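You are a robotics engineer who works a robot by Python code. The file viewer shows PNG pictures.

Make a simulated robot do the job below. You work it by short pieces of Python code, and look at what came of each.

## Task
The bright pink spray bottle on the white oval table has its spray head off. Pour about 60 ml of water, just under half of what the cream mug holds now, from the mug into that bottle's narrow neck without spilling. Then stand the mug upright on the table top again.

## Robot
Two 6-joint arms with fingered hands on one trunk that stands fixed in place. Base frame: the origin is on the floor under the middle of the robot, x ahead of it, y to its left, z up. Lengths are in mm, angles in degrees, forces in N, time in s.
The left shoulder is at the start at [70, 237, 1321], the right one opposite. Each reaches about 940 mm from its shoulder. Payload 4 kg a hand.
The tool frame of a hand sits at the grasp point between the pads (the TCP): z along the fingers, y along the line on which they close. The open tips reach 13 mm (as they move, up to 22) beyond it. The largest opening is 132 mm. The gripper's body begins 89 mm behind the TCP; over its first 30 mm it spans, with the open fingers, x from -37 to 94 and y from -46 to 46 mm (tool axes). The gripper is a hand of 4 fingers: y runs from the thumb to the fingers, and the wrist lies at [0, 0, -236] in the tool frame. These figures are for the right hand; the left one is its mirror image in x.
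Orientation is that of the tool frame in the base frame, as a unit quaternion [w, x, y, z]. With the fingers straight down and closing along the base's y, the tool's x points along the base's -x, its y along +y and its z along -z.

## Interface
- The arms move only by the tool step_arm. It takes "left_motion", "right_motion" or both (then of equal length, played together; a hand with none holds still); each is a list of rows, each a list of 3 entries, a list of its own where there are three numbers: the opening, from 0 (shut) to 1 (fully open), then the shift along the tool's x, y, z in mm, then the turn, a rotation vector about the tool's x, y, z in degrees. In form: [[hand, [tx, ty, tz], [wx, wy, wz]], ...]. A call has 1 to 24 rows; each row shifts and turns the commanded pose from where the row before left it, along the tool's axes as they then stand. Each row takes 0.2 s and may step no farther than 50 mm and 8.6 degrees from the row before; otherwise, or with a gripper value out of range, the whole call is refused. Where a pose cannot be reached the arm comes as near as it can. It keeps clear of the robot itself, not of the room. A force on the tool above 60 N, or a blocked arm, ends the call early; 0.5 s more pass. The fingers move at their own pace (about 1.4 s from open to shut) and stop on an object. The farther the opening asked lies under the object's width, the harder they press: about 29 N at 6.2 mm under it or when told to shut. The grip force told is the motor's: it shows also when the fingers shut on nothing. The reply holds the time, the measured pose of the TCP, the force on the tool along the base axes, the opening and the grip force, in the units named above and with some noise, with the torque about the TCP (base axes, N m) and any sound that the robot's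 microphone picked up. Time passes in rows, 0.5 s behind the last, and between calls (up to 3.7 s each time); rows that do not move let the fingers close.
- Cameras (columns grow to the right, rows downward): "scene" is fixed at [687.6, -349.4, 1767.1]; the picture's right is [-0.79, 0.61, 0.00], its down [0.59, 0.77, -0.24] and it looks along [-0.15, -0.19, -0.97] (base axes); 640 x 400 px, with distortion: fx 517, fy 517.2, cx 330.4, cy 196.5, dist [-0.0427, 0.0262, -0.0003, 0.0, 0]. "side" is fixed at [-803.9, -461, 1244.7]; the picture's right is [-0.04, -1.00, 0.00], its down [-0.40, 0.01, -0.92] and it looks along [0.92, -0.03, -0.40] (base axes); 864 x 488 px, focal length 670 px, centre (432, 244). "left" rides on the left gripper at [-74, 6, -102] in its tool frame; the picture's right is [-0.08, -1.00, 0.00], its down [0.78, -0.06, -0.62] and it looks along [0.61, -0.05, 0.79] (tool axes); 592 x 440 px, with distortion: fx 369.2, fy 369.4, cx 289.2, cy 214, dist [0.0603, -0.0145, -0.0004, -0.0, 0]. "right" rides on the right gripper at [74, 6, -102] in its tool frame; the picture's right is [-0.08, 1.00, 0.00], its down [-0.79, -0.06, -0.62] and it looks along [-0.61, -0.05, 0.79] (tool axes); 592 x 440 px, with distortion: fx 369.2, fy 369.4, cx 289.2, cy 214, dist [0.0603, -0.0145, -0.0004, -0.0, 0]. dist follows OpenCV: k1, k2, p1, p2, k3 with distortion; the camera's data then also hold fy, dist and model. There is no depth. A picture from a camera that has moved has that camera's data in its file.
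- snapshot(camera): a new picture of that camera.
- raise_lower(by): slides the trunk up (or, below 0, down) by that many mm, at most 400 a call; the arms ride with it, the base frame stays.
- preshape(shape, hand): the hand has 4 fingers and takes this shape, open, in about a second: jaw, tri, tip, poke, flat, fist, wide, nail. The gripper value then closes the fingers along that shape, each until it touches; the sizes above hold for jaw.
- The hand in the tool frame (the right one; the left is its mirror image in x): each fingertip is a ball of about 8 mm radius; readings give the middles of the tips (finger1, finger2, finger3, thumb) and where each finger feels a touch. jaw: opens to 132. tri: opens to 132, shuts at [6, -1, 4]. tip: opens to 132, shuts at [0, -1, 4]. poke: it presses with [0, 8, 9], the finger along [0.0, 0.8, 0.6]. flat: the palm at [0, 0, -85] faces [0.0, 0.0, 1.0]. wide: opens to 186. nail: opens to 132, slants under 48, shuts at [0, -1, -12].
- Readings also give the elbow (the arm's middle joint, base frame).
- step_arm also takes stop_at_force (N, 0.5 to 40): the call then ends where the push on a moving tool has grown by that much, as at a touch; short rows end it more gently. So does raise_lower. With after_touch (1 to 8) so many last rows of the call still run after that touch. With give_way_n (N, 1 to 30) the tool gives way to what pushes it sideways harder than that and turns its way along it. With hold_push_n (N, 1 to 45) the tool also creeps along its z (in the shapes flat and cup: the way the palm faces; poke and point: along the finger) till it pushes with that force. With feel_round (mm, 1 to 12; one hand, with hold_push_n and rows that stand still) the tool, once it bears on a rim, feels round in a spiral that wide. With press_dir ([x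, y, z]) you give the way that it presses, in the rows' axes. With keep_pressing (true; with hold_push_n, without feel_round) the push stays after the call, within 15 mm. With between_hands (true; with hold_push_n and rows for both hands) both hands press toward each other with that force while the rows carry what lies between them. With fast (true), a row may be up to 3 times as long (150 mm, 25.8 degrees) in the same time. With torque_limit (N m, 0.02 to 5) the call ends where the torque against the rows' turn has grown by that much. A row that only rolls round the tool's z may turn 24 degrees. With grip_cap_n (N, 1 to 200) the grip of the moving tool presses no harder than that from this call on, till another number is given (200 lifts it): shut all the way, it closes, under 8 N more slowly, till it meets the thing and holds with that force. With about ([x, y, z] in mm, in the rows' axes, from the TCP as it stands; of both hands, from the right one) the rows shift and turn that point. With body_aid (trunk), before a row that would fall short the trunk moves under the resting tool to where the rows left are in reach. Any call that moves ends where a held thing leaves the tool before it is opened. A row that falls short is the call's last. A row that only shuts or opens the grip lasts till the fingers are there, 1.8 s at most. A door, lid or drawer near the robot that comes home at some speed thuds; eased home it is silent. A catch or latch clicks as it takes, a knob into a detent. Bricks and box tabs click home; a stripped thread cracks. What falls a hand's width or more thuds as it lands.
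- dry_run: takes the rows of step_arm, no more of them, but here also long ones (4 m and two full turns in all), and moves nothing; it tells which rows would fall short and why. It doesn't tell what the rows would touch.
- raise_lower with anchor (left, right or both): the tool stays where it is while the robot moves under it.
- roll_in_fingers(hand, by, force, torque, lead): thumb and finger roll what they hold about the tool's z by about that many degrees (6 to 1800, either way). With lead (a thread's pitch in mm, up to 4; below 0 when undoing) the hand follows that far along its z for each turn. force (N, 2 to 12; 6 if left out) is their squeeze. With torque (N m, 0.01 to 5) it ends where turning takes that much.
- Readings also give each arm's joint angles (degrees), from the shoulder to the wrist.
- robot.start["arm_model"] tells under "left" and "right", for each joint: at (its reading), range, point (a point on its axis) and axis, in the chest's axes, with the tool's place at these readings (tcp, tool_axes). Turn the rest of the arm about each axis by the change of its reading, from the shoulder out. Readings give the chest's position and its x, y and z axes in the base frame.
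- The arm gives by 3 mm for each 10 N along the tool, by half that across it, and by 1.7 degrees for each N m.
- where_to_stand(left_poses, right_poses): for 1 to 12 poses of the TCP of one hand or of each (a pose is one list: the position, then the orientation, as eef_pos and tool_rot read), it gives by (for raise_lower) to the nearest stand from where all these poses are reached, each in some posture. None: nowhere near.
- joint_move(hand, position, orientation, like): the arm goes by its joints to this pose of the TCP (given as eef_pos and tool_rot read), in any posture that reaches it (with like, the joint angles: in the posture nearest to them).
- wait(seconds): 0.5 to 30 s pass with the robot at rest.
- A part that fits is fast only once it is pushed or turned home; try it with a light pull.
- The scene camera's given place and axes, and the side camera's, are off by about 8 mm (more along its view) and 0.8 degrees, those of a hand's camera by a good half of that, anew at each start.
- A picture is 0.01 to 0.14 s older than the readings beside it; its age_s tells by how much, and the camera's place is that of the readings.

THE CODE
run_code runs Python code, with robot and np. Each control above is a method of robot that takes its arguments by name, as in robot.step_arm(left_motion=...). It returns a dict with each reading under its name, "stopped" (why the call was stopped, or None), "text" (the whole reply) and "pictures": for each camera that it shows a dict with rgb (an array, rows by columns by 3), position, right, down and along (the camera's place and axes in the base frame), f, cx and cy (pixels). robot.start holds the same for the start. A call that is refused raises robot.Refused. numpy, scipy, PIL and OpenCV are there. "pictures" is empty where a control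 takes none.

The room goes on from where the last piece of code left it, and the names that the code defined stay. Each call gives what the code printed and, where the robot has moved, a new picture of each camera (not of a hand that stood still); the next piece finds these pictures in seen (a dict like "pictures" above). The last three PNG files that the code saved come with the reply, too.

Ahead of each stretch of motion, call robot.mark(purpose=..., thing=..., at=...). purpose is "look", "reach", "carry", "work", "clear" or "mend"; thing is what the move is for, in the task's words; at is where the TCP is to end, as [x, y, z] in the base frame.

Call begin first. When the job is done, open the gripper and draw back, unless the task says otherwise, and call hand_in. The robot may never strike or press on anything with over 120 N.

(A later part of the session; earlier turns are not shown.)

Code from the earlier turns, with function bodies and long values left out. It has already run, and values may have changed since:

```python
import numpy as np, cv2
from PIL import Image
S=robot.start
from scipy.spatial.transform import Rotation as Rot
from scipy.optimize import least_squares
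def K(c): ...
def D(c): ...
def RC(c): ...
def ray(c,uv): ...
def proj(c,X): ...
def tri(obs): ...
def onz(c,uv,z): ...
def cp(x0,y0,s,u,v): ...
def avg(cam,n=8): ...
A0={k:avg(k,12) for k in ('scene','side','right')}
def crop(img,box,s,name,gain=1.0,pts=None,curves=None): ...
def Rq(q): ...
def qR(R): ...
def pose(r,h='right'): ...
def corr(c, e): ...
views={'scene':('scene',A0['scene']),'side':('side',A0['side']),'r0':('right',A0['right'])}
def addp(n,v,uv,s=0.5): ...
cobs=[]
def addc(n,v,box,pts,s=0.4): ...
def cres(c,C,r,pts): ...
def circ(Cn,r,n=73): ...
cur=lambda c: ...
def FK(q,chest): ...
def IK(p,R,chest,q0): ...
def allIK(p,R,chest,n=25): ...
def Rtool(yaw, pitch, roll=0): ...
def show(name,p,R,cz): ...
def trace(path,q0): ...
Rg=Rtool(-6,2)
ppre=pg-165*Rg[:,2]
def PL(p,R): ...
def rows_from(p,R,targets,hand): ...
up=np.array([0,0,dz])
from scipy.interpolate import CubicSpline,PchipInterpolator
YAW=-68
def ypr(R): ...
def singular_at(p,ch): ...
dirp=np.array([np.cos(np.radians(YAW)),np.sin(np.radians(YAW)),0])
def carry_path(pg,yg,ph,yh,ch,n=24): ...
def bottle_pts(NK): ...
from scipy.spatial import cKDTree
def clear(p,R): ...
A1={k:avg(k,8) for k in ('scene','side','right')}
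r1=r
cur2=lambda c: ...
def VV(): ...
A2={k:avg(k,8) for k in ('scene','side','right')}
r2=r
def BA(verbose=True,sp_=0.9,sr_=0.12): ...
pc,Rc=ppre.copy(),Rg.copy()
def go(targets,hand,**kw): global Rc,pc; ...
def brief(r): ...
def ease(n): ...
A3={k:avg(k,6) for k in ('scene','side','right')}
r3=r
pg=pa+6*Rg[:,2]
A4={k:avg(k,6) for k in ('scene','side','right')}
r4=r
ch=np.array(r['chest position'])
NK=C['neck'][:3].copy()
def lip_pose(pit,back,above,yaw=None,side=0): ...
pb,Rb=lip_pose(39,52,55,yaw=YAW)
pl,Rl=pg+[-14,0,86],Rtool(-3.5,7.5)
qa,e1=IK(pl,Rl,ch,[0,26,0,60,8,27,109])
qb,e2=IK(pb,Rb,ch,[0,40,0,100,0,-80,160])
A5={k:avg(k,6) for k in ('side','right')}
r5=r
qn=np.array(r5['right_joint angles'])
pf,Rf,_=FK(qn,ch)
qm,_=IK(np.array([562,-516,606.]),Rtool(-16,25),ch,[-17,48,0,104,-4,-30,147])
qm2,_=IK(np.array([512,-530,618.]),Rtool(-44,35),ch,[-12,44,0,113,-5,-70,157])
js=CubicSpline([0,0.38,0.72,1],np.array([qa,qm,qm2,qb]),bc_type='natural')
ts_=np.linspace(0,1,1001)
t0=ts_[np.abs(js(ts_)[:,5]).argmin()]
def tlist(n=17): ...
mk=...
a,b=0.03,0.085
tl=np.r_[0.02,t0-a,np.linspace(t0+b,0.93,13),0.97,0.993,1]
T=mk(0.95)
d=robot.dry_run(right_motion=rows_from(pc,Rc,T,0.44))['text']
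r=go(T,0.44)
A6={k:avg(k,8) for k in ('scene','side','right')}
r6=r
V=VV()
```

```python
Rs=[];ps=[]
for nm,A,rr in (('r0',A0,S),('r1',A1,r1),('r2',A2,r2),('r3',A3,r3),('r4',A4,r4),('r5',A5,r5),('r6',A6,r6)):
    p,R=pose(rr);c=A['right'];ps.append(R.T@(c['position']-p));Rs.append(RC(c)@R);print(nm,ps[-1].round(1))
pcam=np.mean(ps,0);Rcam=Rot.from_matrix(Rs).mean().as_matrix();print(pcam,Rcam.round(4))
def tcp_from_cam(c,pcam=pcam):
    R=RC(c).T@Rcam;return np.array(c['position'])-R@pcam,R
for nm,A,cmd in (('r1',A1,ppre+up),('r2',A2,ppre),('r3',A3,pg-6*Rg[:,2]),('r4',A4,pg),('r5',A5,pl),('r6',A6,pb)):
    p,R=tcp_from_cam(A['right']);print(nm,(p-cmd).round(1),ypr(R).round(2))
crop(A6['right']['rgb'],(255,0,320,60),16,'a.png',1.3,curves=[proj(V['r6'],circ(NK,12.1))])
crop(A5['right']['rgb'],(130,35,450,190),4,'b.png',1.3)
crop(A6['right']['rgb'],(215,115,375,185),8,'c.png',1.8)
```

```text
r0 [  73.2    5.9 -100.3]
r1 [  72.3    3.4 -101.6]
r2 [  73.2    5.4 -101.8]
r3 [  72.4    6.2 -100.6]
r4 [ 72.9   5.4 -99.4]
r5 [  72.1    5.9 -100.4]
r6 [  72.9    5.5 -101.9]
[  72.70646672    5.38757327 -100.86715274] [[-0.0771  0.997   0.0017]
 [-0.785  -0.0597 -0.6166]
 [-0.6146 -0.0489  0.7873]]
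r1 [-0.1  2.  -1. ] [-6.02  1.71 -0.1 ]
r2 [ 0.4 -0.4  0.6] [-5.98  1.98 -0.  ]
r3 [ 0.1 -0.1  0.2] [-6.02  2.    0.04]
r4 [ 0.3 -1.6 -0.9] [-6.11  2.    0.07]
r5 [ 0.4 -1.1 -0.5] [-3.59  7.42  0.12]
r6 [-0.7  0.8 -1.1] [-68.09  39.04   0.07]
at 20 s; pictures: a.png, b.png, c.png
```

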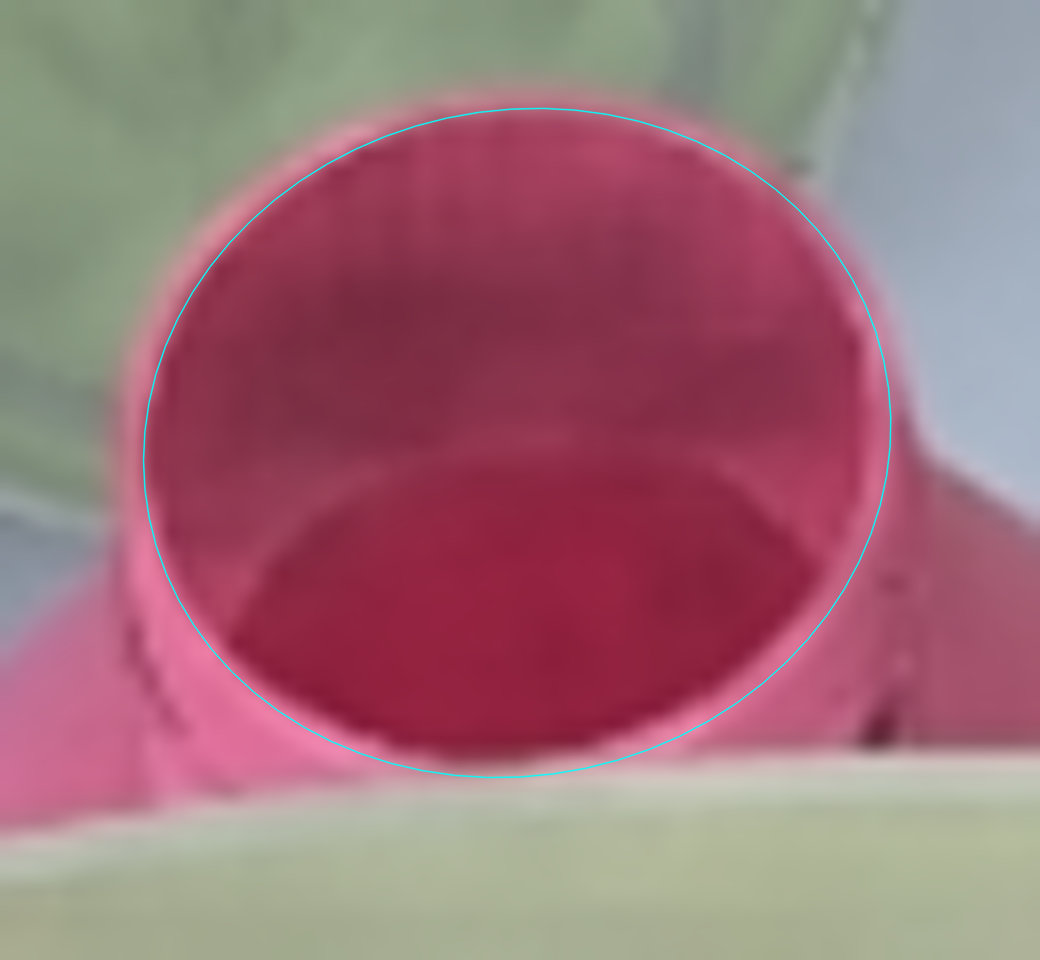

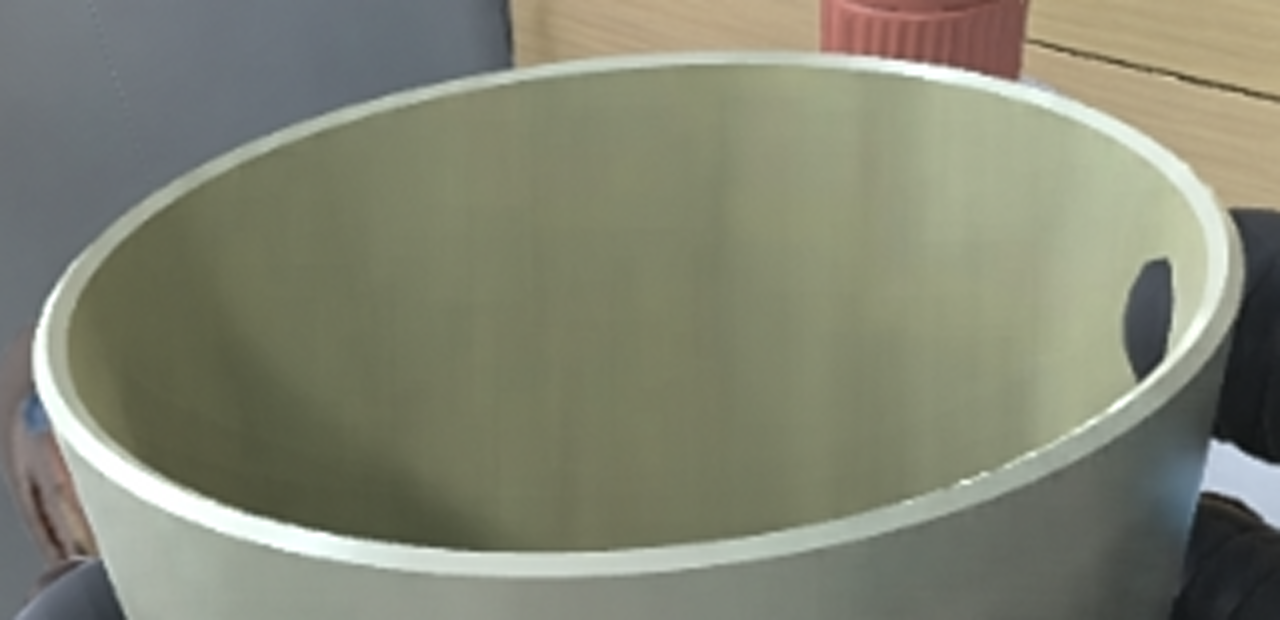

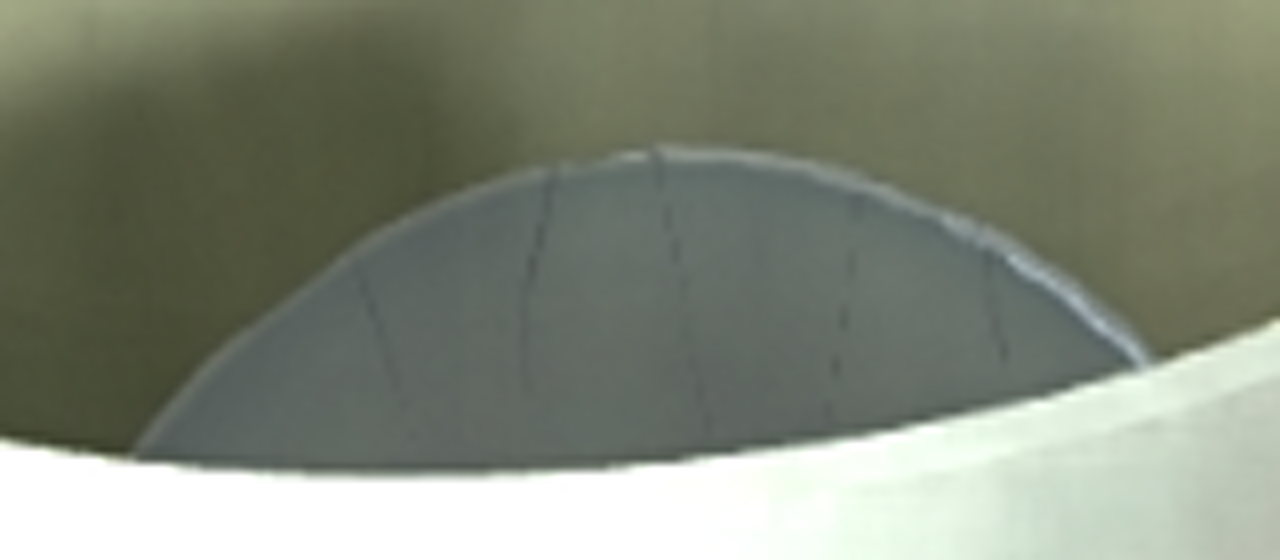

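```python
addc('neck','r6',(255,0,16),[(130,440),(880,410),(520,97),(500,772),(230,208),(790,195),(215,665),(780,660)],0.3)
rimpts=[(50,360),(1226,265),(740,57),(550,564),(250,522),(950,497),(260,141),(1060,103),(1150,390),(115,235)]
views['r4']=('right',A4['right']);addc('mug','r4',(130,35,4),rimpts,0.4)
E,C,X,so=BA(sp_=0.7,sr_=0.1);V=VV();NK=C['neck'][:3].copy()
# the hand camera in the tool frame, corrected
camT=corr(dict(A6['right'],position=pcam,right=Rcam[0],down=Rcam[1],along=Rcam[2]),E['right'])
def basis(ax):
    ax=ax/np.linalg.norm(ax);f=np.array([0,0,1.])-ax*ax[2];f/=np.linalg.norm(f);return ax,f,np.cross(f,ax)
def ring(c0,ax,r,n=145):
    a,f,s=basis(ax);t=np.linspace(0,2*np.pi,n);return c0+r*(np.outer(np.cos(t),f)+np.outer(np.sin(t),s))
def polyres(u,pts):
    a=u[:-1];d=u[1:]-a;L=np.linalg.norm(d,axis=1);out=[]
    for p in pts:
        t=np.clip(((p-a)*d).sum(1)/L**2,0,1);i=np.linalg.norm(a+d*t[:,None]-p,axis=1).argmin()
        out.append((d[i,0]*(p-a[i])[1]-d[i,1]*(p-a[i])[0])/L[i])
    return np.array(out)
uvr=np.array([cp(130,35,4,*p) for p in rimpts])
for Rm in (37.6,38.0,38.3):
    s=least_squares(lambda x:polyres(proj(camT,ring(x[:3],np.array([1,x[3],x[4]]),Rm)),uvr),[34,0,2,0,0]);print(Rm,s.x[:3].round(2),np.degrees(s.x[3:]).round(2),np.abs(s.fun).max().round(2))
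print('vertical in tool at grasp',np.degrees(Rg.T@[0,0,1]))
print(np.abs(A6['right']['rgb'][50:180,135:445].mean()))
crop(A4['right']['rgb'],(130,35,450,190),4,'a.png',1.3,curves=[proj(camT,ring(s.x[:3],np.array([1,*s.x[3:]]),Rm))])
crop(A6['right']['rgb'],(130,35,450,190),4,'b.png',1.3,curves=[proj(camT,ring(s.x[:3],np.array([1,*s.x[3:]]),Rm))])
```

```text
chi2 93.85383529050169 109 max 3.319577438565773 77 198
scene [-5.86 -3.37 -6.23  0.28  0.03 -0.12] [3.27 3.16 3.29 0.16 0.16 0.16]
side [ 2.4  -0.79 -3.43 -0.41 -0.36 -0.24] [3.1  3.3  4.49 0.13 0.12 0.16]
right [-1.68 -1.1   4.24 -0.37 -0.02 -0.1 ] [0.63 0.59 1.24 0.06 0.09 0.11]
v_r0 [-0.03  0.14  0.3  -0.07 -0.09 -0.01] [0.66 0.67 0.63 0.09 0.09 0.09]
v_r1 [ 1.16 -0.51 -0.02  0.07  0.15 -0.04] [0.55 0.55 0.58 0.08 0.08 0.08]
v_r2 [-0.    0.33  0.33 -0.03  0.02 -0.02] [0.52 0.54 0.63 0.08 0.08 0.09]
v_r3 [ 0.47  0.33 -0.12  0.01 -0.1   0.14] [0.42 0.41 0.46 0.08 0.09 0.09]
v_r6 [ 0.2  -0.23  0.17 -0.    0.02  0.01] [0.61 0.56 0.65 0.09 0.1  0.1 ]
v_r4 [-1.91 -0.14 -0.54 -0.02 -0.01 -0.09] [0.42 0.41 0.47 0.08 0.09 0.09]
mug [ 619.6 -511.   506.9   38.2] [0.9 0.5 1.1 0.2]
neck [ 523.  -640.4  555.5   12.2] [0.9 0.7 1.3 0.1]
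37.6 [34.37 -0.27  1.13] [ 0.11 -2.08] 0.78
38.0 [33.98 -0.31  2.17] [ 0.11 -2.08] 0.78
38.3 [33.69 -0.34  2.96] [ 0.11 -2.08] 0.78
vertical in tool at grasp [57.26087647  0.         -1.99959387]
90.20769851116626
at 20 s; pictures: a.png, b.png
```

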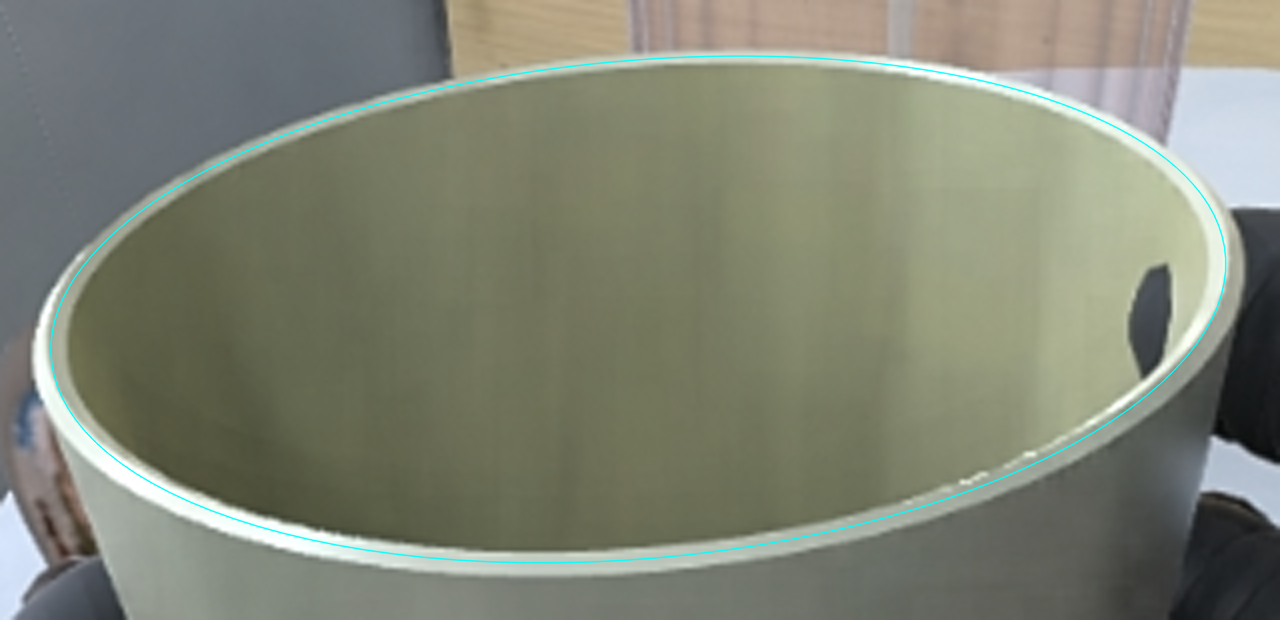

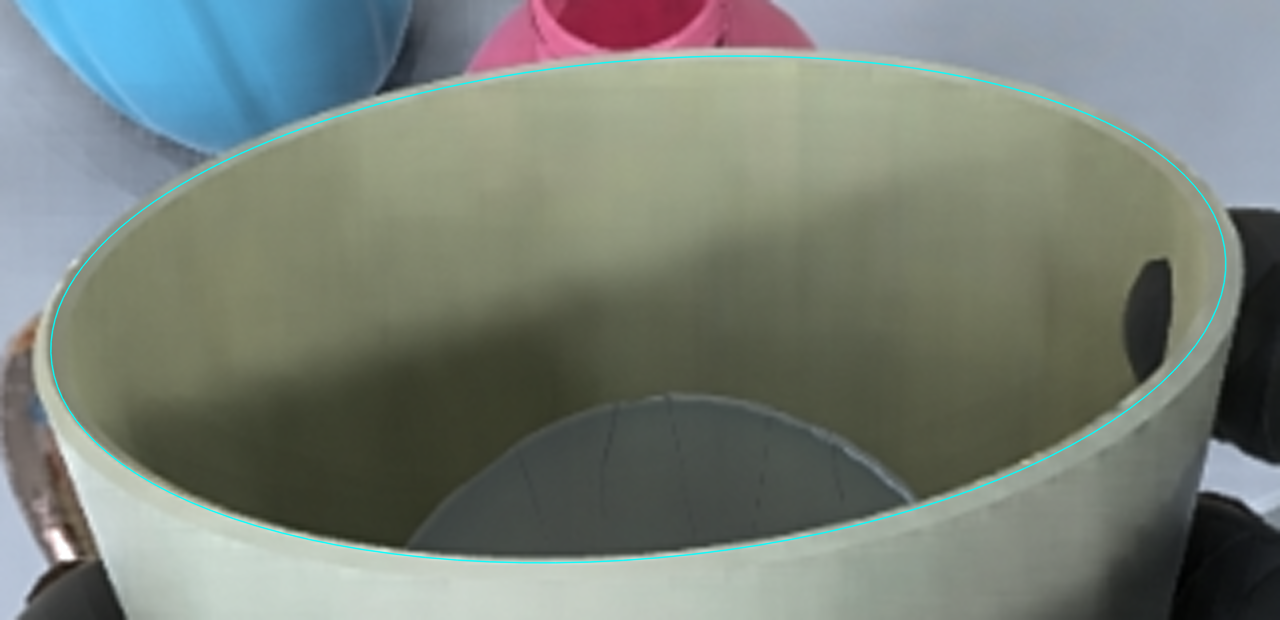

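```python
cobs.pop();views.pop('r4');E,C,X,so=BA(verbose=False,sp_=0.7,sr_=0.1);V=VV();NK=C['neck'][:3].copy();print(C,E['right'])
camT=corr(dict(A6['right'],position=pcam,right=Rcam[0],down=Rcam[1],along=Rcam[2]),E['right'])
Rm=38.0
s=least_squares(lambda x:polyres(proj(camT,ring(x[:3],np.array([1,x[3],x[4]]),Rm)),uvr),[34,0,2,0,0])
cT=s.x[:3];aT,fT,sT=basis(np.array([1,*s.x[3:]]));print(cT,aT)
lipT=cT+Rm*fT;print('lip',lipT)
def Rin(d): return 36.9-0.018*d     # inner radius at depth d under the rim
def wall_hit(uv,cam,c0,ax):
    out=[]
    for dr in ray(cam,uv):
        o=np.array(cam['position'])-c0;d=40
        for it in range(5):
            op=o-ax*(o@ax);dp=dr-ax*(dr@ax);A_=dp@dp;B_=op@dp;t=(-B_+np.sqrt(B_**2-A_*(op@op-Rin(d)**2)))/A_;Xw=o+t*dr;d=-Xw@ax
        out.append(Xw)
    return np.array(out)
Z=np.array([0,0,1.])
w=wall_hit([cp(265,265,10,*p) for p in [(256,465),(340,415),(440,396),(530,402),(592,424),(680,500)]],V['r1'],C['mug'][:3],Z);print('upright r1',w[:,2].round(1))
w=wall_hit([cp(255,160,12,*p) for p in [(230,580),(300,625),(425,655),(520,645),(620,595)]],V['r0'],C['mug'][:3],Z);print('upright r0',w[:,2].round(1))
w=wall_hit([cp(215,115,8,*p) for p in [(150,435),(250,325),(400,215),(550,168),(670,148),(800,162),(950,215),(1100,305)]],camT,cT,aT)
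upT=Rb.T@Z;print('tilt',np.degrees(np.arccos(upT@aT)),'level at axis',((w@upT)/(upT@aT)).round(1),'depth',(w@aT).round(1))
gx=np.linspace(-38,38,153);GX,GY=np.meshgrid(gx,gx);GR=np.hypot(GX,GY);dA=(gx[1]-gx[0])**2
def vol(tilt,dl,H=91,rc=6,scale=1.0):
    # water whose plane meets the front wall dl under the rim
    ds=np.arange(0.125,H,0.25);R=Rin(ds)*scale;e=np.clip(ds-(H-rc),0,None);R=R-(rc-np.sqrt(rc*rc-e*e)) if rc>0 else R
    t=np.tan(np.radians(max(tilt,0.01)));x0=Rin(dl)*scale-(ds-dl)/t;u=np.clip(x0/R,-1,1)
    return float((R*R*(np.arccos(u)-u*np.sqrt(1-u*u))).sum()*0.25/1000)
for H in (88,90,92):
    print(H,'V0',round(vol(0,58,H),1),[(t,round(vol(t,0,H))) for t in range(54,78,2)])
```

```text
{'mug': array([ 618.99219523, -510.66995774,  507.37991343,   38.1971167 ]), 'neck': array([ 522.46320782, -639.92266805,  555.99211616,   12.18469643])} [-0.96590066 -0.90390612  4.00838    -0.34031644 -0.09266531 -0.06698312]
[33.97411779  0.29625514  1.89158847] [ 0.99931418  0.00316731 -0.03689366]
lip [35.37606965  0.3006986  39.86571797]
upright r1 [-59.4 -59.6 -60.  -59.3 -59.1 -60.6]
upright r0 [-59.6 -59.5 -58.4 -57.4 -56. ]
tilt 36.88604178154817 level at axis [-59.6 -59.2 -58.6 -58.8 -58.4 -58.4 -58.5 -58.2] depth [-39.8 -36.3 -32.8 -31.7 -31.1 -31.9 -33.9 -36.9]
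88 V0 117.7 [(54, 151), (56, 138), (58, 125), (60, 113), (62, 101), (64, 90), (66, 79), (68, 69), (70, 59), (72, 50), (74, 42), (76, 34)]
90 V0 125.5 [(54, 158), (56, 145), (58, 132), (60, 119), (62, 107), (64, 95), (66, 84), (68, 73), (70, 63), (72, 53), (74, 44), (76, 35)]
92 V0 133.4 [(54, 166), (56, 152), (58, 138), (60, 125), (62, 112), (64, 100), (66, 88), (68, 77), (70, 66), (72, 56), (74, 46), (76, 37)]
at 20 s; pictures: none, as the robot has not moved
```

```python
PO=np.degrees(np.arcsin(-aT[2]));print(PO)
BT=cKDTree(bottle_pts(NK))
mugT=np.concatenate([ring(cT-d*aT,aT,39.1-0.012*d,121) for d in np.arange(0,95,1.5)])
def pour_pose(tilt,back,above,side=0): return lip_pose(tilt+PO,back,above,side=side)
l0=pc+Rc@lipT-NK;lft=np.array([-dirp[1],dirp[0],0]);b0,a0,s0=-l0@dirp,l0[2],l0@lft;print(b0,a0,s0)
T=[pour_pose(39-PO+(54-39+PO)*s,b0+(6-b0)*s,a0+(14-a0)*s**1.3,s0*(1-s)) for s in ease(14)]
print([clear(*t)['mug'] for t in T],clear(*T[-1]))
for tl_,b_,a_ in ((57,6,9.5),(62,6,8.5),(70,6,7.5)):print(clear(*pour_pose(tl_,b_,a_)))
d=robot.dry_run(right_motion=rows_from(pc,Rc,T+[pour_pose(t,6,8) for t in (60,66,72,76)],0.44))['text'];print(d[:30]);assert d.startswith('every')
robot.mark(purpose='carry',thing='cream mug to the neck of the pink spray bottle',at=[float(v) for v in T[-1][0].round(0)])
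r=go(T,0.44);brief(r)
A7={k:avg(k,8) for k in ('scene','side','right')};r7=r
def predcam(p,R):
    c=dict(camT);c['position']=p+R@camT['position'];M=RC(camT)@R.T;c['right'],c['down'],c['along']=M;return c
crop(A7['right']['rgb'],(220,0,380,120),8,'a.png',1.3,curves=[proj(predcam(pc,Rc),circ(NK,12.2)),proj(camT,ring(cT,aT,Rm))],pts=np.r_[proj(predcam(pc,Rc),NK),proj(camT,lipT)])
crop(A7['side']['rgb'],(465,250,520,305),18,'b.png',1.5)
crop(A7['side']['rgb'],(465,250,520,305),18,'c.png',1.5,curves=[proj(V['side'],circ(NK,12.2)),proj(V['side'],ring(cT,aT,39)@Rc.T+pc),proj(V['side'],np.array([cT+39.1*fT,cT+38.3*fT-70*aT])@Rc.T+pc)])
```

```text
2.1143305767760086
51.357052884041174 54.43826605101219 -1.1734244488048209
[np.float64(62.0), np.float64(60.3), np.float64(57.4), np.float64(53.5), np.float64(48.7), np.float64(43.2), np.float64(37.2), np.float64(30.9), np.float64(24.7), np.float64(19.0), np.float64(13.9), np.float64(9.9), np.float64(7.2), np.float64(6.3)] {'mug': np.float64(6.3), 'handle': 31, 'fing': 46, 'low': 100, 'tilt': 56}
{'mug': np.float64(3.2), 'handle': 29, 'fing': 44, 'low': 100, 'tilt': 59}
{'mug': np.float64(3.3), 'handle': 29, 'fing': 44, 'low': 106, 'tilt': 64}
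{'mug': np.float64(3.7), 'handle': 29, 'fing': 44, 'low': 117, 'tilt': 72}
every row is in reach
right fi
t 23.6 p [ 501.6 -587.1  583.3] ypr [-67.97  55.9   -0.06] cmd [ 501.2 -586.4  583.4] [-68.    56.11  -0.  ]
right_wrist_force: [-0.9, 0.3, -2.3]
right_ft_torque: [-0.05, 0.03, 0.02]
right_gripper_width: 68.5
right_grip_force: 29.2
right_shape: jaw
right_fingertips: [[22.5, 42.9, 4.8], [0.3, 43.1, 5.3], [-22.5, 42.1, 5.2], [-0.1, -43.6, 2.7]]
right_touch: [[23.0, 38.1, 5.2], [0.0, 37.6, 4.9], [-22.5, 36.8, 5.2], [-0.1, -38.9, 4.2]]
right_joint angles: [1.9, 43.1, 0.0, 99.5, 11.0, -88.8, 162.2]
right_elbow: [108.9, -483.6, 749.7]
right joints allow a turn about the tool's z of: [10.0, -330.0]
trunk travel left (down, up): [-492.0, 448.0]
chest position: [-0.6, -0.3, 1009.2]
at 24 s; pictures: scene, right, side, a.png, b.png, c.png
```

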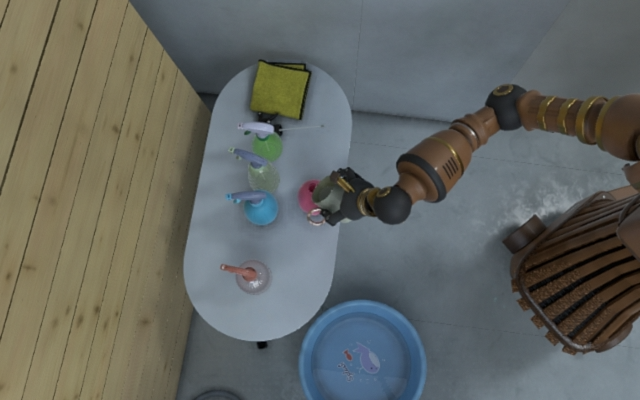

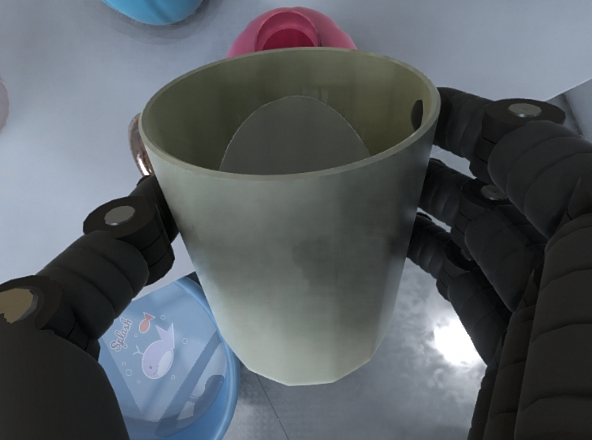

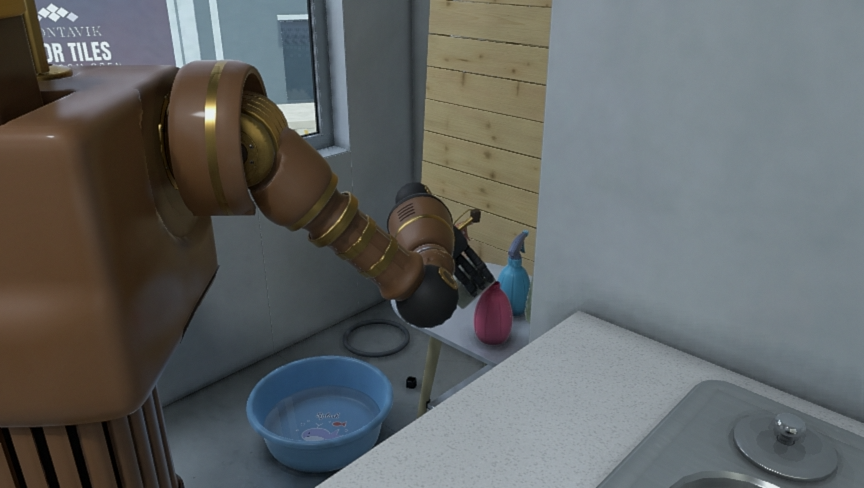

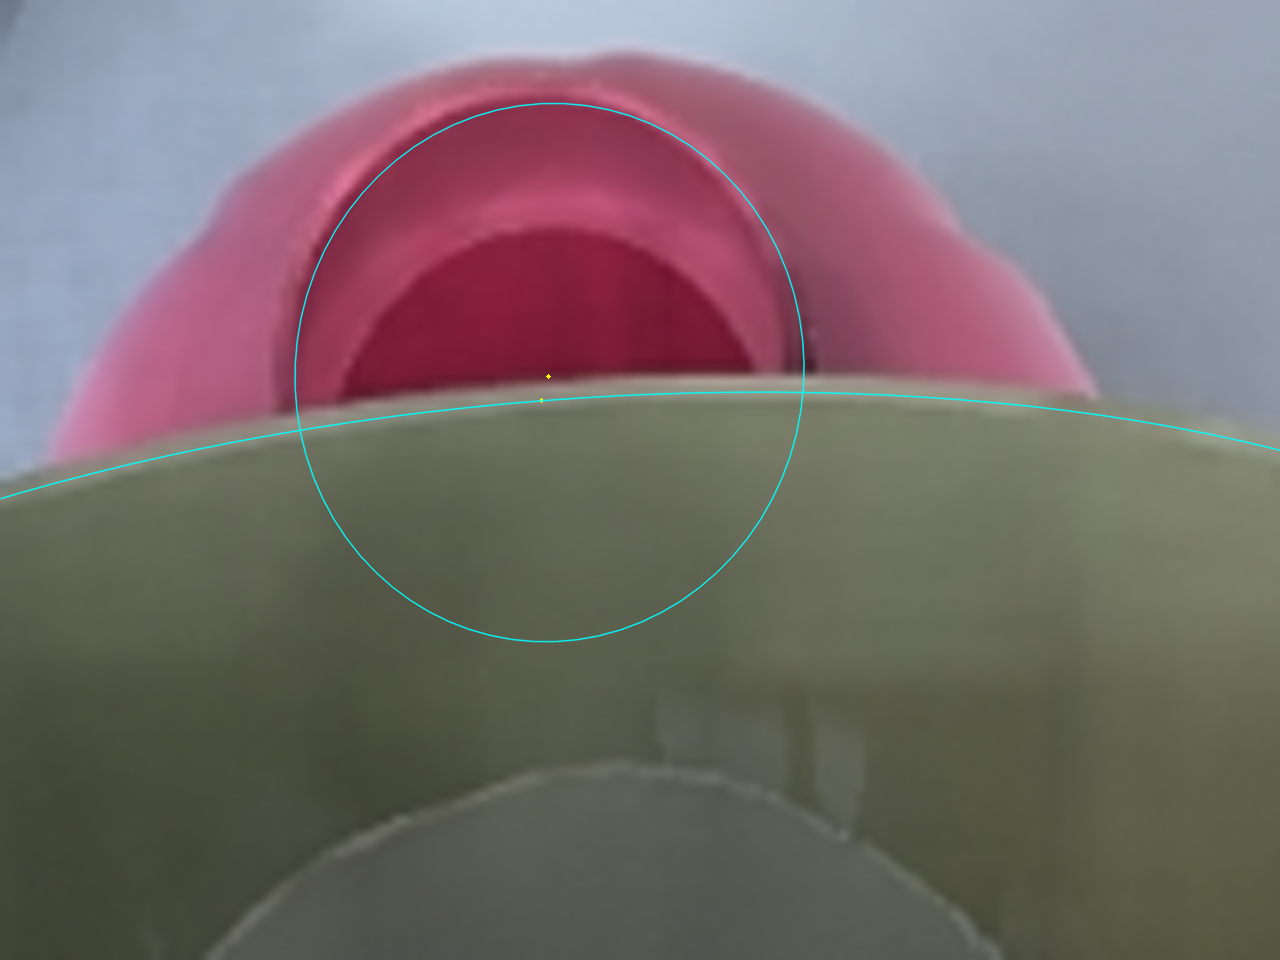

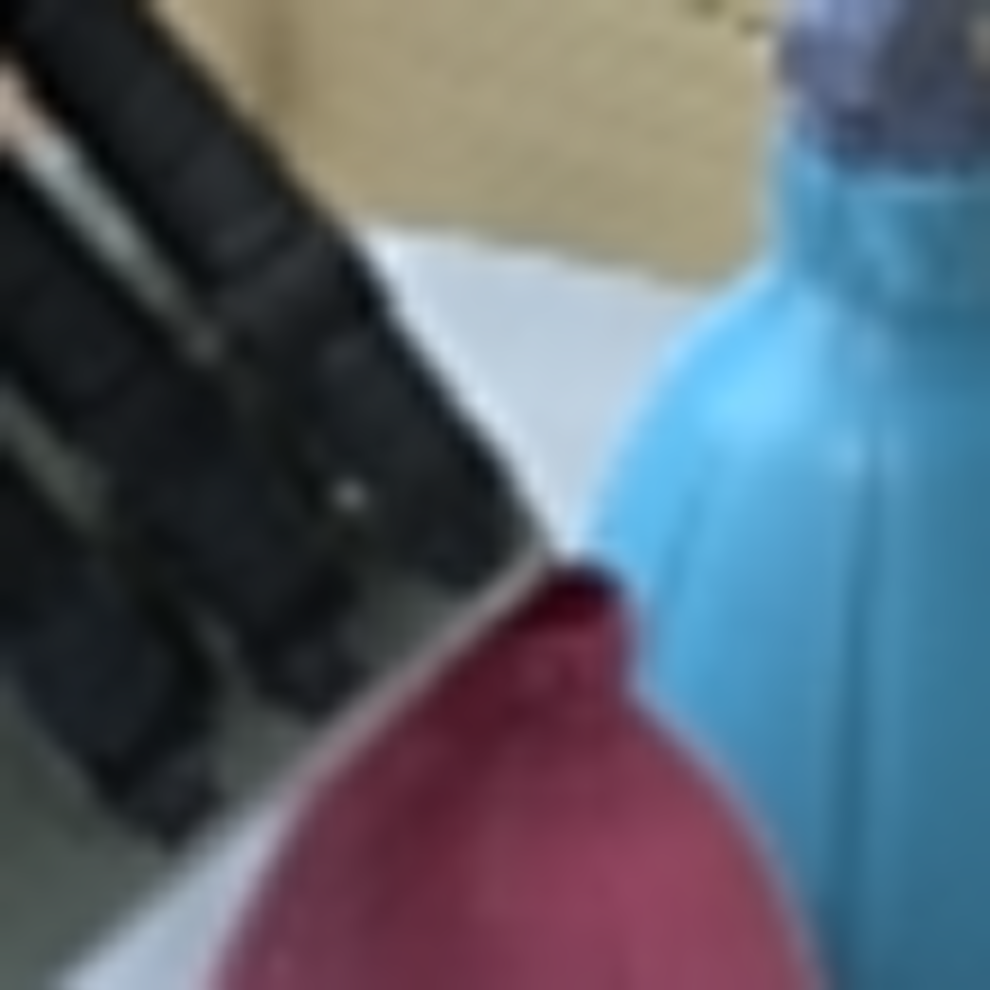

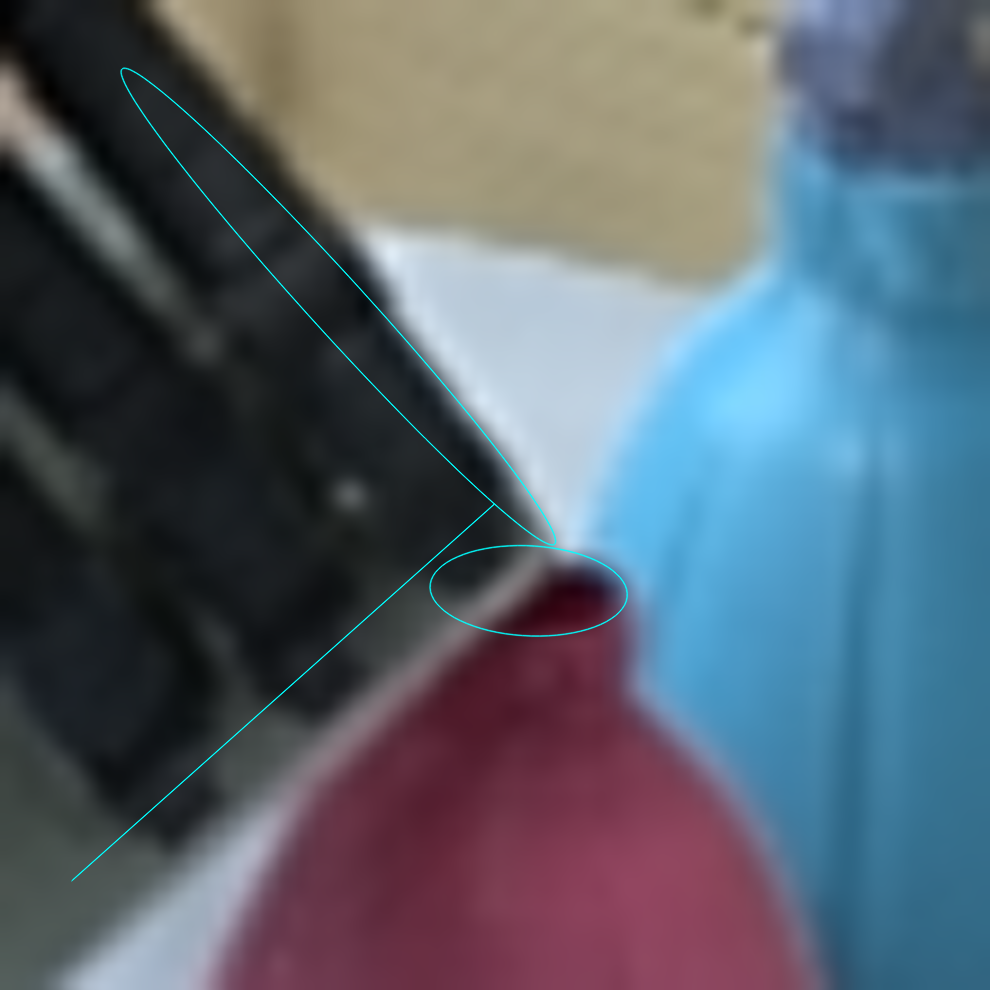

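```python
W0=[]
for i in range(2):
    rw=robot.wait(seconds=3);W0.append(rw['right_mean force'] if 'right_mean force' in rw else rw['right_wrist_force'])
print(W0);brief(rw)
A7={k:avg(k,8) for k in ('side','right')}
crop(A7['right']['rgb'],(210,80,380,185),7,'a.png',2.0)
print(ypr(tcp_from_cam(A7['right'])[1]))
```

```text
[[-0.1, -0.01, -2.23], [-0.04, 0.03, -2.21]]
t 30.0 p [ 501.7 -586.9  583.3] ypr [-67.97  55.9   -0.06] cmd [ 501.2 -586.4  583.4] [-68.    56.11  -0.  ]
right_wrist_force: [-0.3, -0.1, -2.5]
right_mean force: [-0.04, 0.03, -2.21]
right_ft_torque: [-0.04, -0.01, 0.03]
right_gripper_width: 68.5
right_grip_force: 29.5
right_shape: jaw
right_fingertips: [[22.5, 42.9, 4.8], [0.3, 43.1, 5.3], [-22.5, 42.1, 5.2], [-0.1, -43.6, 2.7]]
right_touch: [[22.6, 38.3, 5.1], [0.2, 36.9, 5.8], [-23.2, 37.4, 5.0], [-0.6, -37.9, 3.1]]
right_joint angles: [1.9, 43.1, 0.0, 99.5, 11.0, -88.8, 162.2]
right_elbow: [110.9, -481.9, 748.9]
trunk travel left (down, up): [-492.0, 448.0]
chest position: [-0.6, -0.4, 1009.2]
[-68.21545403  55.97322813  -0.33627041]
at 30 s; pictures: scene, side, a.png
```

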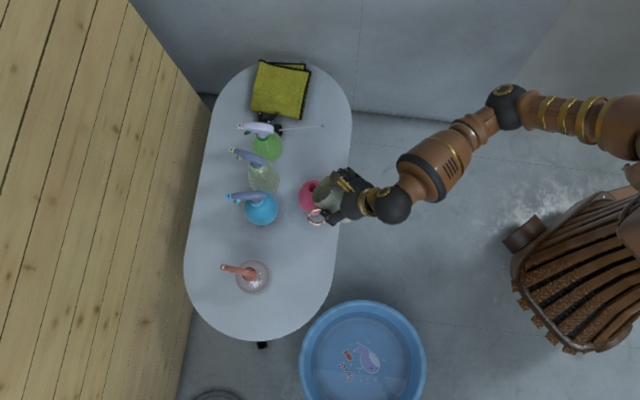

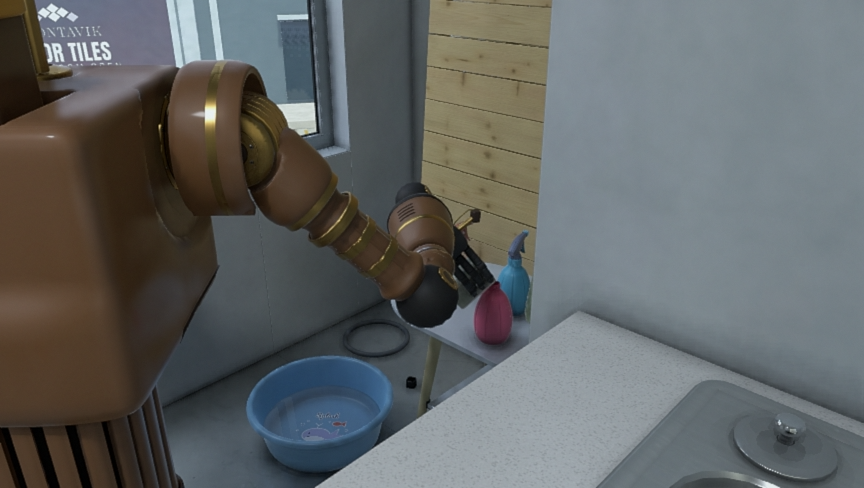

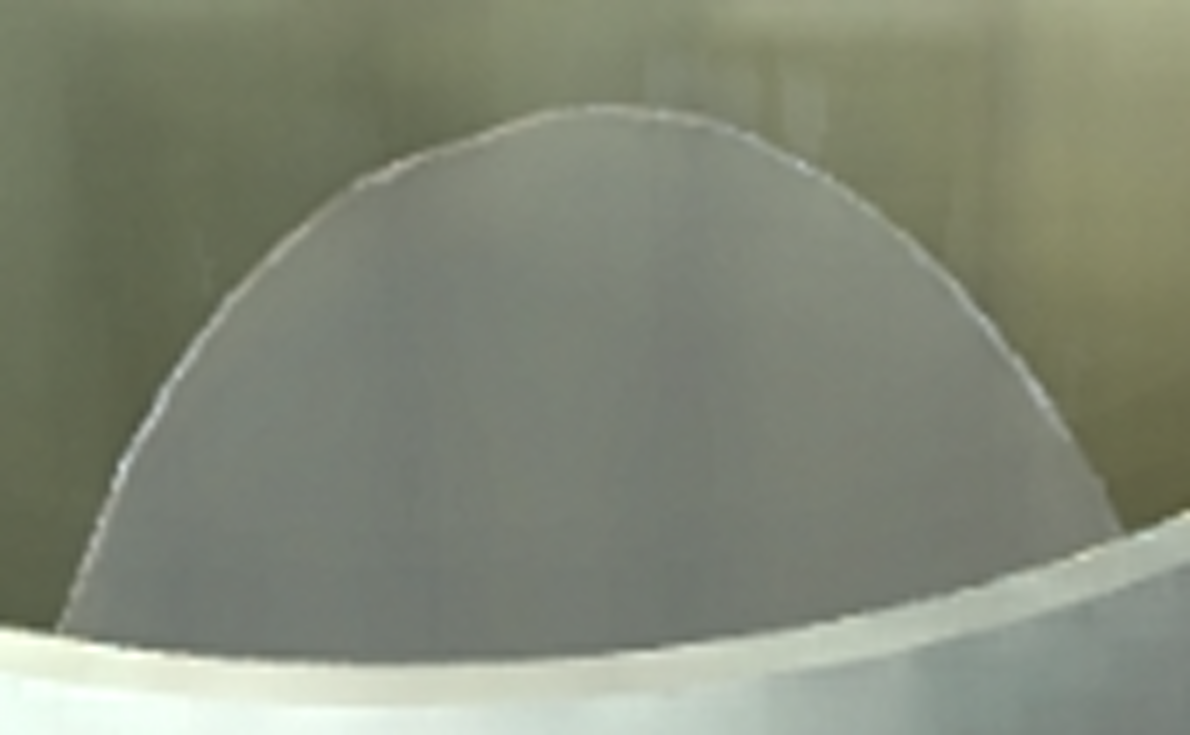

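```python
wl=[cp(210,80,7,*p) for p in [(65,620),(122,465),(230,298),(375,178),(500,127),(610,104),(700,118),(810,168),(950,280),(1060,425)]]
def level(wl,R):
    w=wall_hit(wl,camT,cT,aT);upT=R.T@Z;tilt=np.degrees(np.arccos(upT@aT));lv=(w@upT)/(upT@aT)
    t=np.tan(np.radians(tilt));dl=-lv-Rin(15)*t
    return tilt,lv,dl
tilt,lv,dl=level(wl,Rtool(YAW,55.95));print(tilt,lv.round(1),dl.round(1))
for H in (86,88,90,92,94):
    v1=vol(tilt,np.median(dl),H);v0=vol(36.9,58.6-Rin(30)*np.tan(np.radians(36.9)),H)
    ts=np.arange(55,75,0.1);vs=np.array([vol(t,0,H) for t in ts])
    print(H,round(vol(0,59.3,H),1),round(v0,1),round(v1,1),'onset',np.interp(-v1,-vs,ts).round(1),'end',np.interp(-(v1-60),-vs,ts).round(1))
```

```text
53.8358688775587 [-65.7 -65.1 -65.3 -65.9 -66.  -65.4 -65.4 -65.6 -65.7 -66. ] [15.6 15.  15.2 15.8 15.9 15.3 15.3 15.5 15.6 15.9]
86 104.8 108.3 92.7 onset 62.6 end 74.9
88 112.7 116.1 98.8 onset 62.5 end 74.7
90 120.5 123.9 105.0 onset 62.3 end 73.8
92 128.3 131.7 111.3 onset 62.2 end 72.9
94 136.1 139.5 117.9 onset 62.0 end 72.2
at 30 s; pictures: none, as the robot has not moved
```

```python
A7['scene']=avg('scene',10)
a=crop(A6['side']['rgb'],(440,280,540,370),6,None,1.6);b=crop(A7['side']['rgb'],(440,280,540,370),6,None,1.6);Image.fromarray(np.hstack([a,b])).save('a.png')
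a=crop(A6['scene']['rgb'],(270,150,380,270),6,None,1.5);b=crop(A7['scene']['rgb'],(270,150,380,270),6,None,1.5);Image.fromarray(np.hstack([a,b])).save('b.png')
crop(A7['right']['rgb'],(0,0,592,440),2,'c.png',1.6)
```

```text
at 30 s; pictures: a.png, b.png, c.png
```

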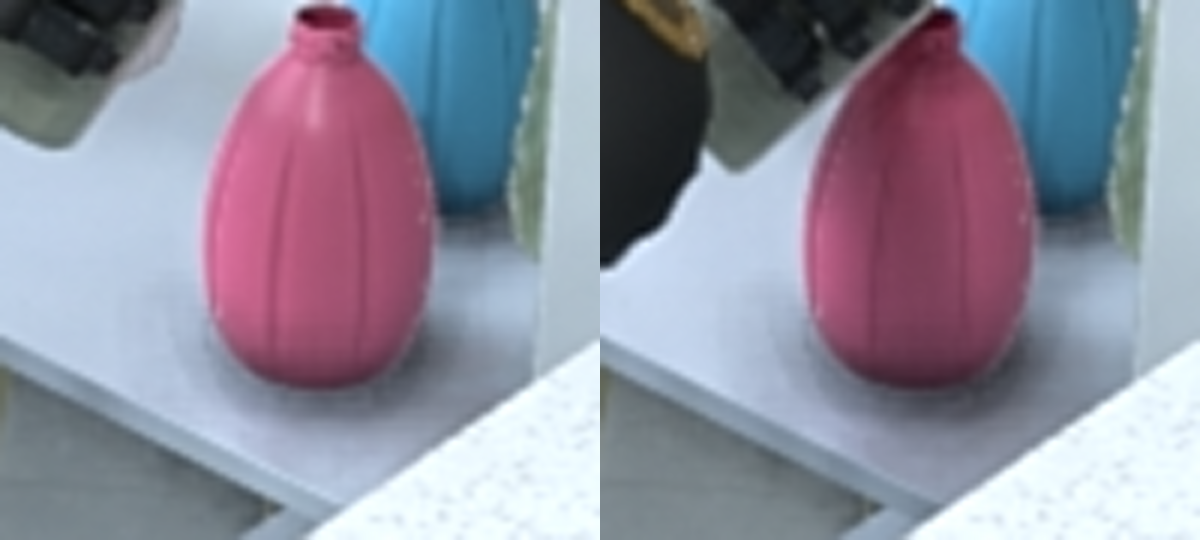

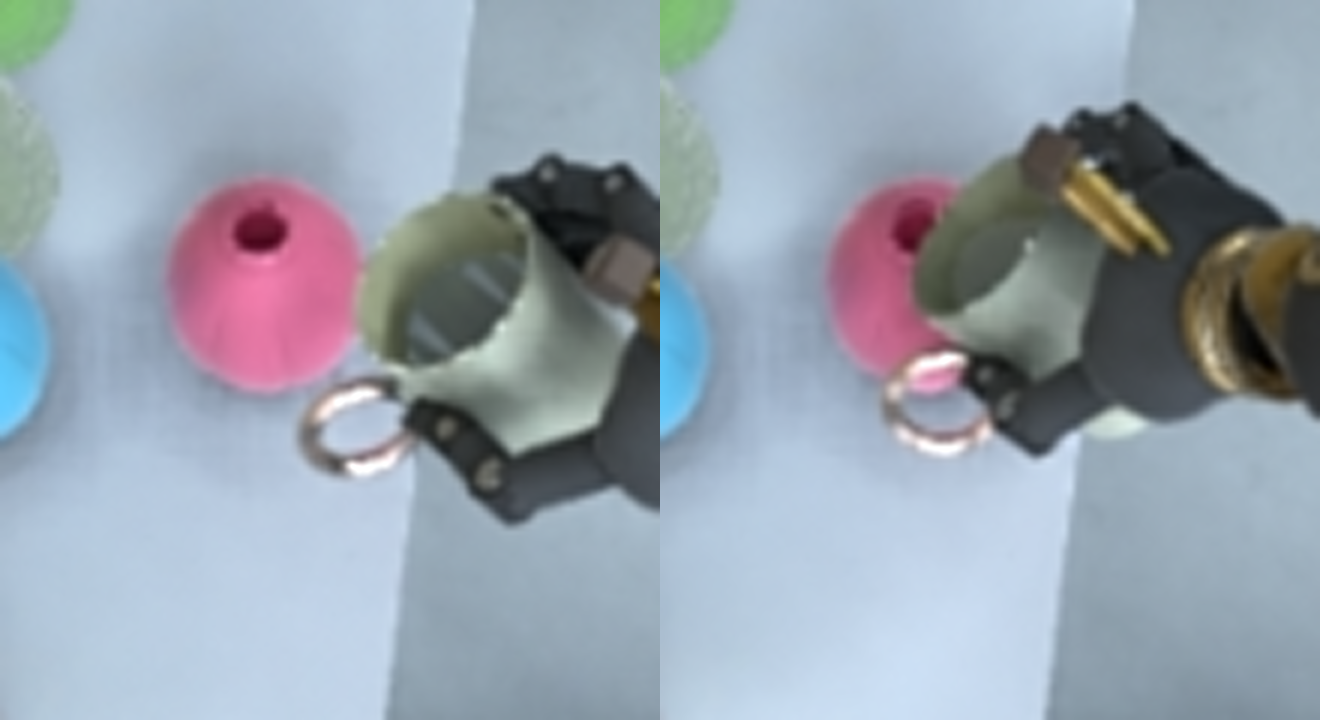

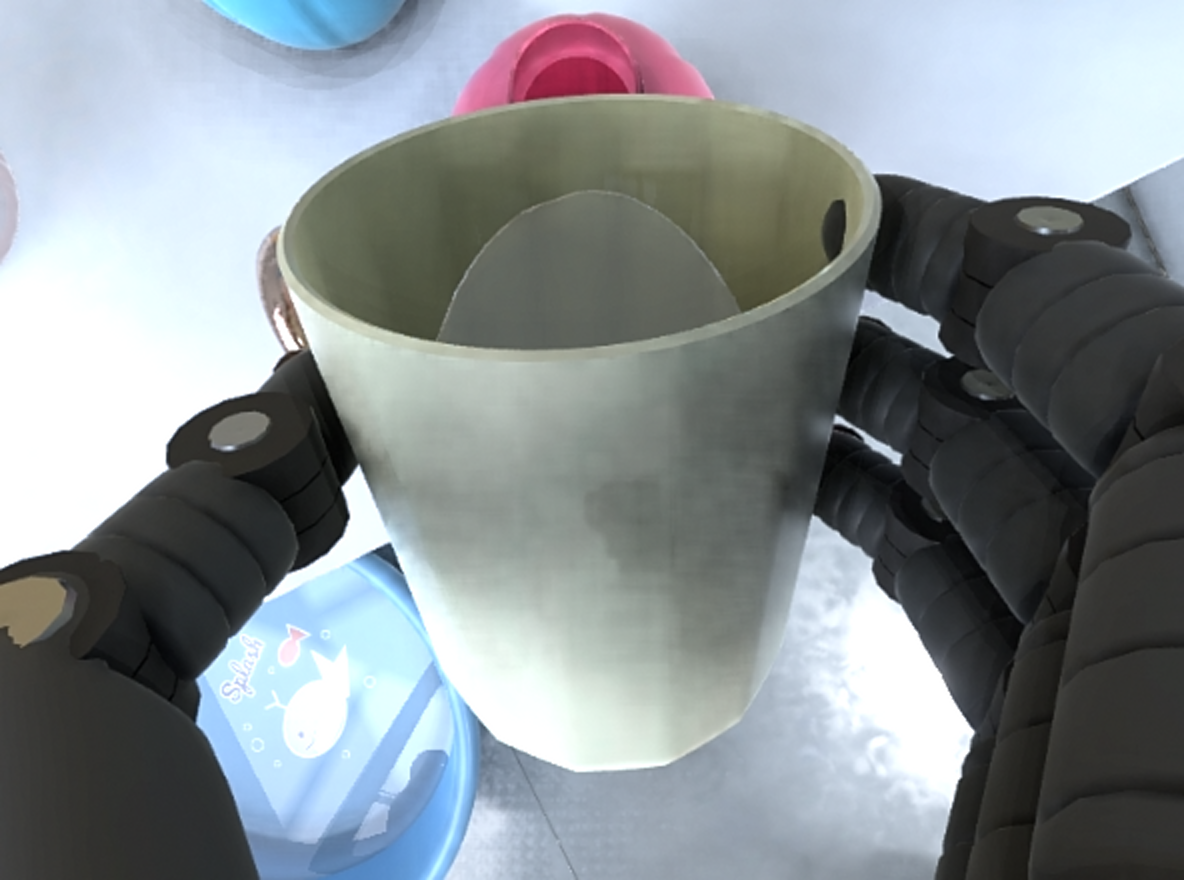

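```python
def ab(t): return 1.1/np.sin(np.radians(t))+8.2/np.tan(np.radians(t))+4.2
BK=4.0
def PP(t): return pour_pose(t,BK,ab(t))
T=[]
for i,t in enumerate(np.linspace(54,60.5,21)[1:]):
    s=min(1,(i+1)/4);T.append(pour_pose(t,6+(BK-6)*s,14+(ab(t)-14)*s))
robot.mark(purpose='work',thing='pour water from the cream mug into the pink spray bottle',at=[float(v) for v in PP(70)[0].round(0)])
r=go(T,0.44);brief(r);tiltc=60.5
def look(r,n=1):
    c=r['pictures']['right'] if 'right' in r['pictures'] else avg('right',n)
    s=r['pictures']['side'] if 'side' in r['pictures'] else avg('side',n)
    return c,s
c8,s8=look(r)
rw=robot.wait(seconds=1.5);print(rw['right_mean force'])
c8b=avg('right',3)
a=crop(c8['rgb'],(210,0,380,130),5,None,1.6);b=crop(c8b['rgb'],(210,0,380,130),5,None,1.6);Image.fromarray(np.vstack([a,b])).save('a.png')
crop(s8['rgb'],(465,250,520,305),14,'b.png',1.5)
```

```text
t 34.8 p [ 502.9 -591.3  584.7] ypr [-67.59  62.64   0.35] cmd [ 502.6 -590.   585.2] [-68.    62.61   0.  ]
right_wrist_force: [-0.3, 0.3, -2.8]
right_ft_torque: [-0.02, -0.02, 0.03]
right_gripper_width: 68.5
right_grip_force: 29.0
right_shape: jaw
right_fingertips: [[22.5, 42.9, 4.8], [0.3, 43.1, 5.3], [-22.5, 42.1, 5.2], [-0.1, -43.6, 2.7]]
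right_touch: [[23.3, 37.3, 4.9], [0.4, 37.9, 4.7], [-22.9, 37.2, 4.7], [0.4, -37.5, 4.0]]
right_joint angles: [4.1, 46.4, 0.0, 96.4, 20.9, -89.6, 160.8]
right_elbow: [116.8, -495.6, 763.7]
right joints allow a turn about the tool's z of: [10.0, -330.0]
trunk travel left (down, up): [-492.0, 448.0]
chest position: [-0.7, -0.4, 1009.2]
[0.18, -0.28, -2.08]
at 37 s; pictures: scene, right, side, a.png, b.png
```

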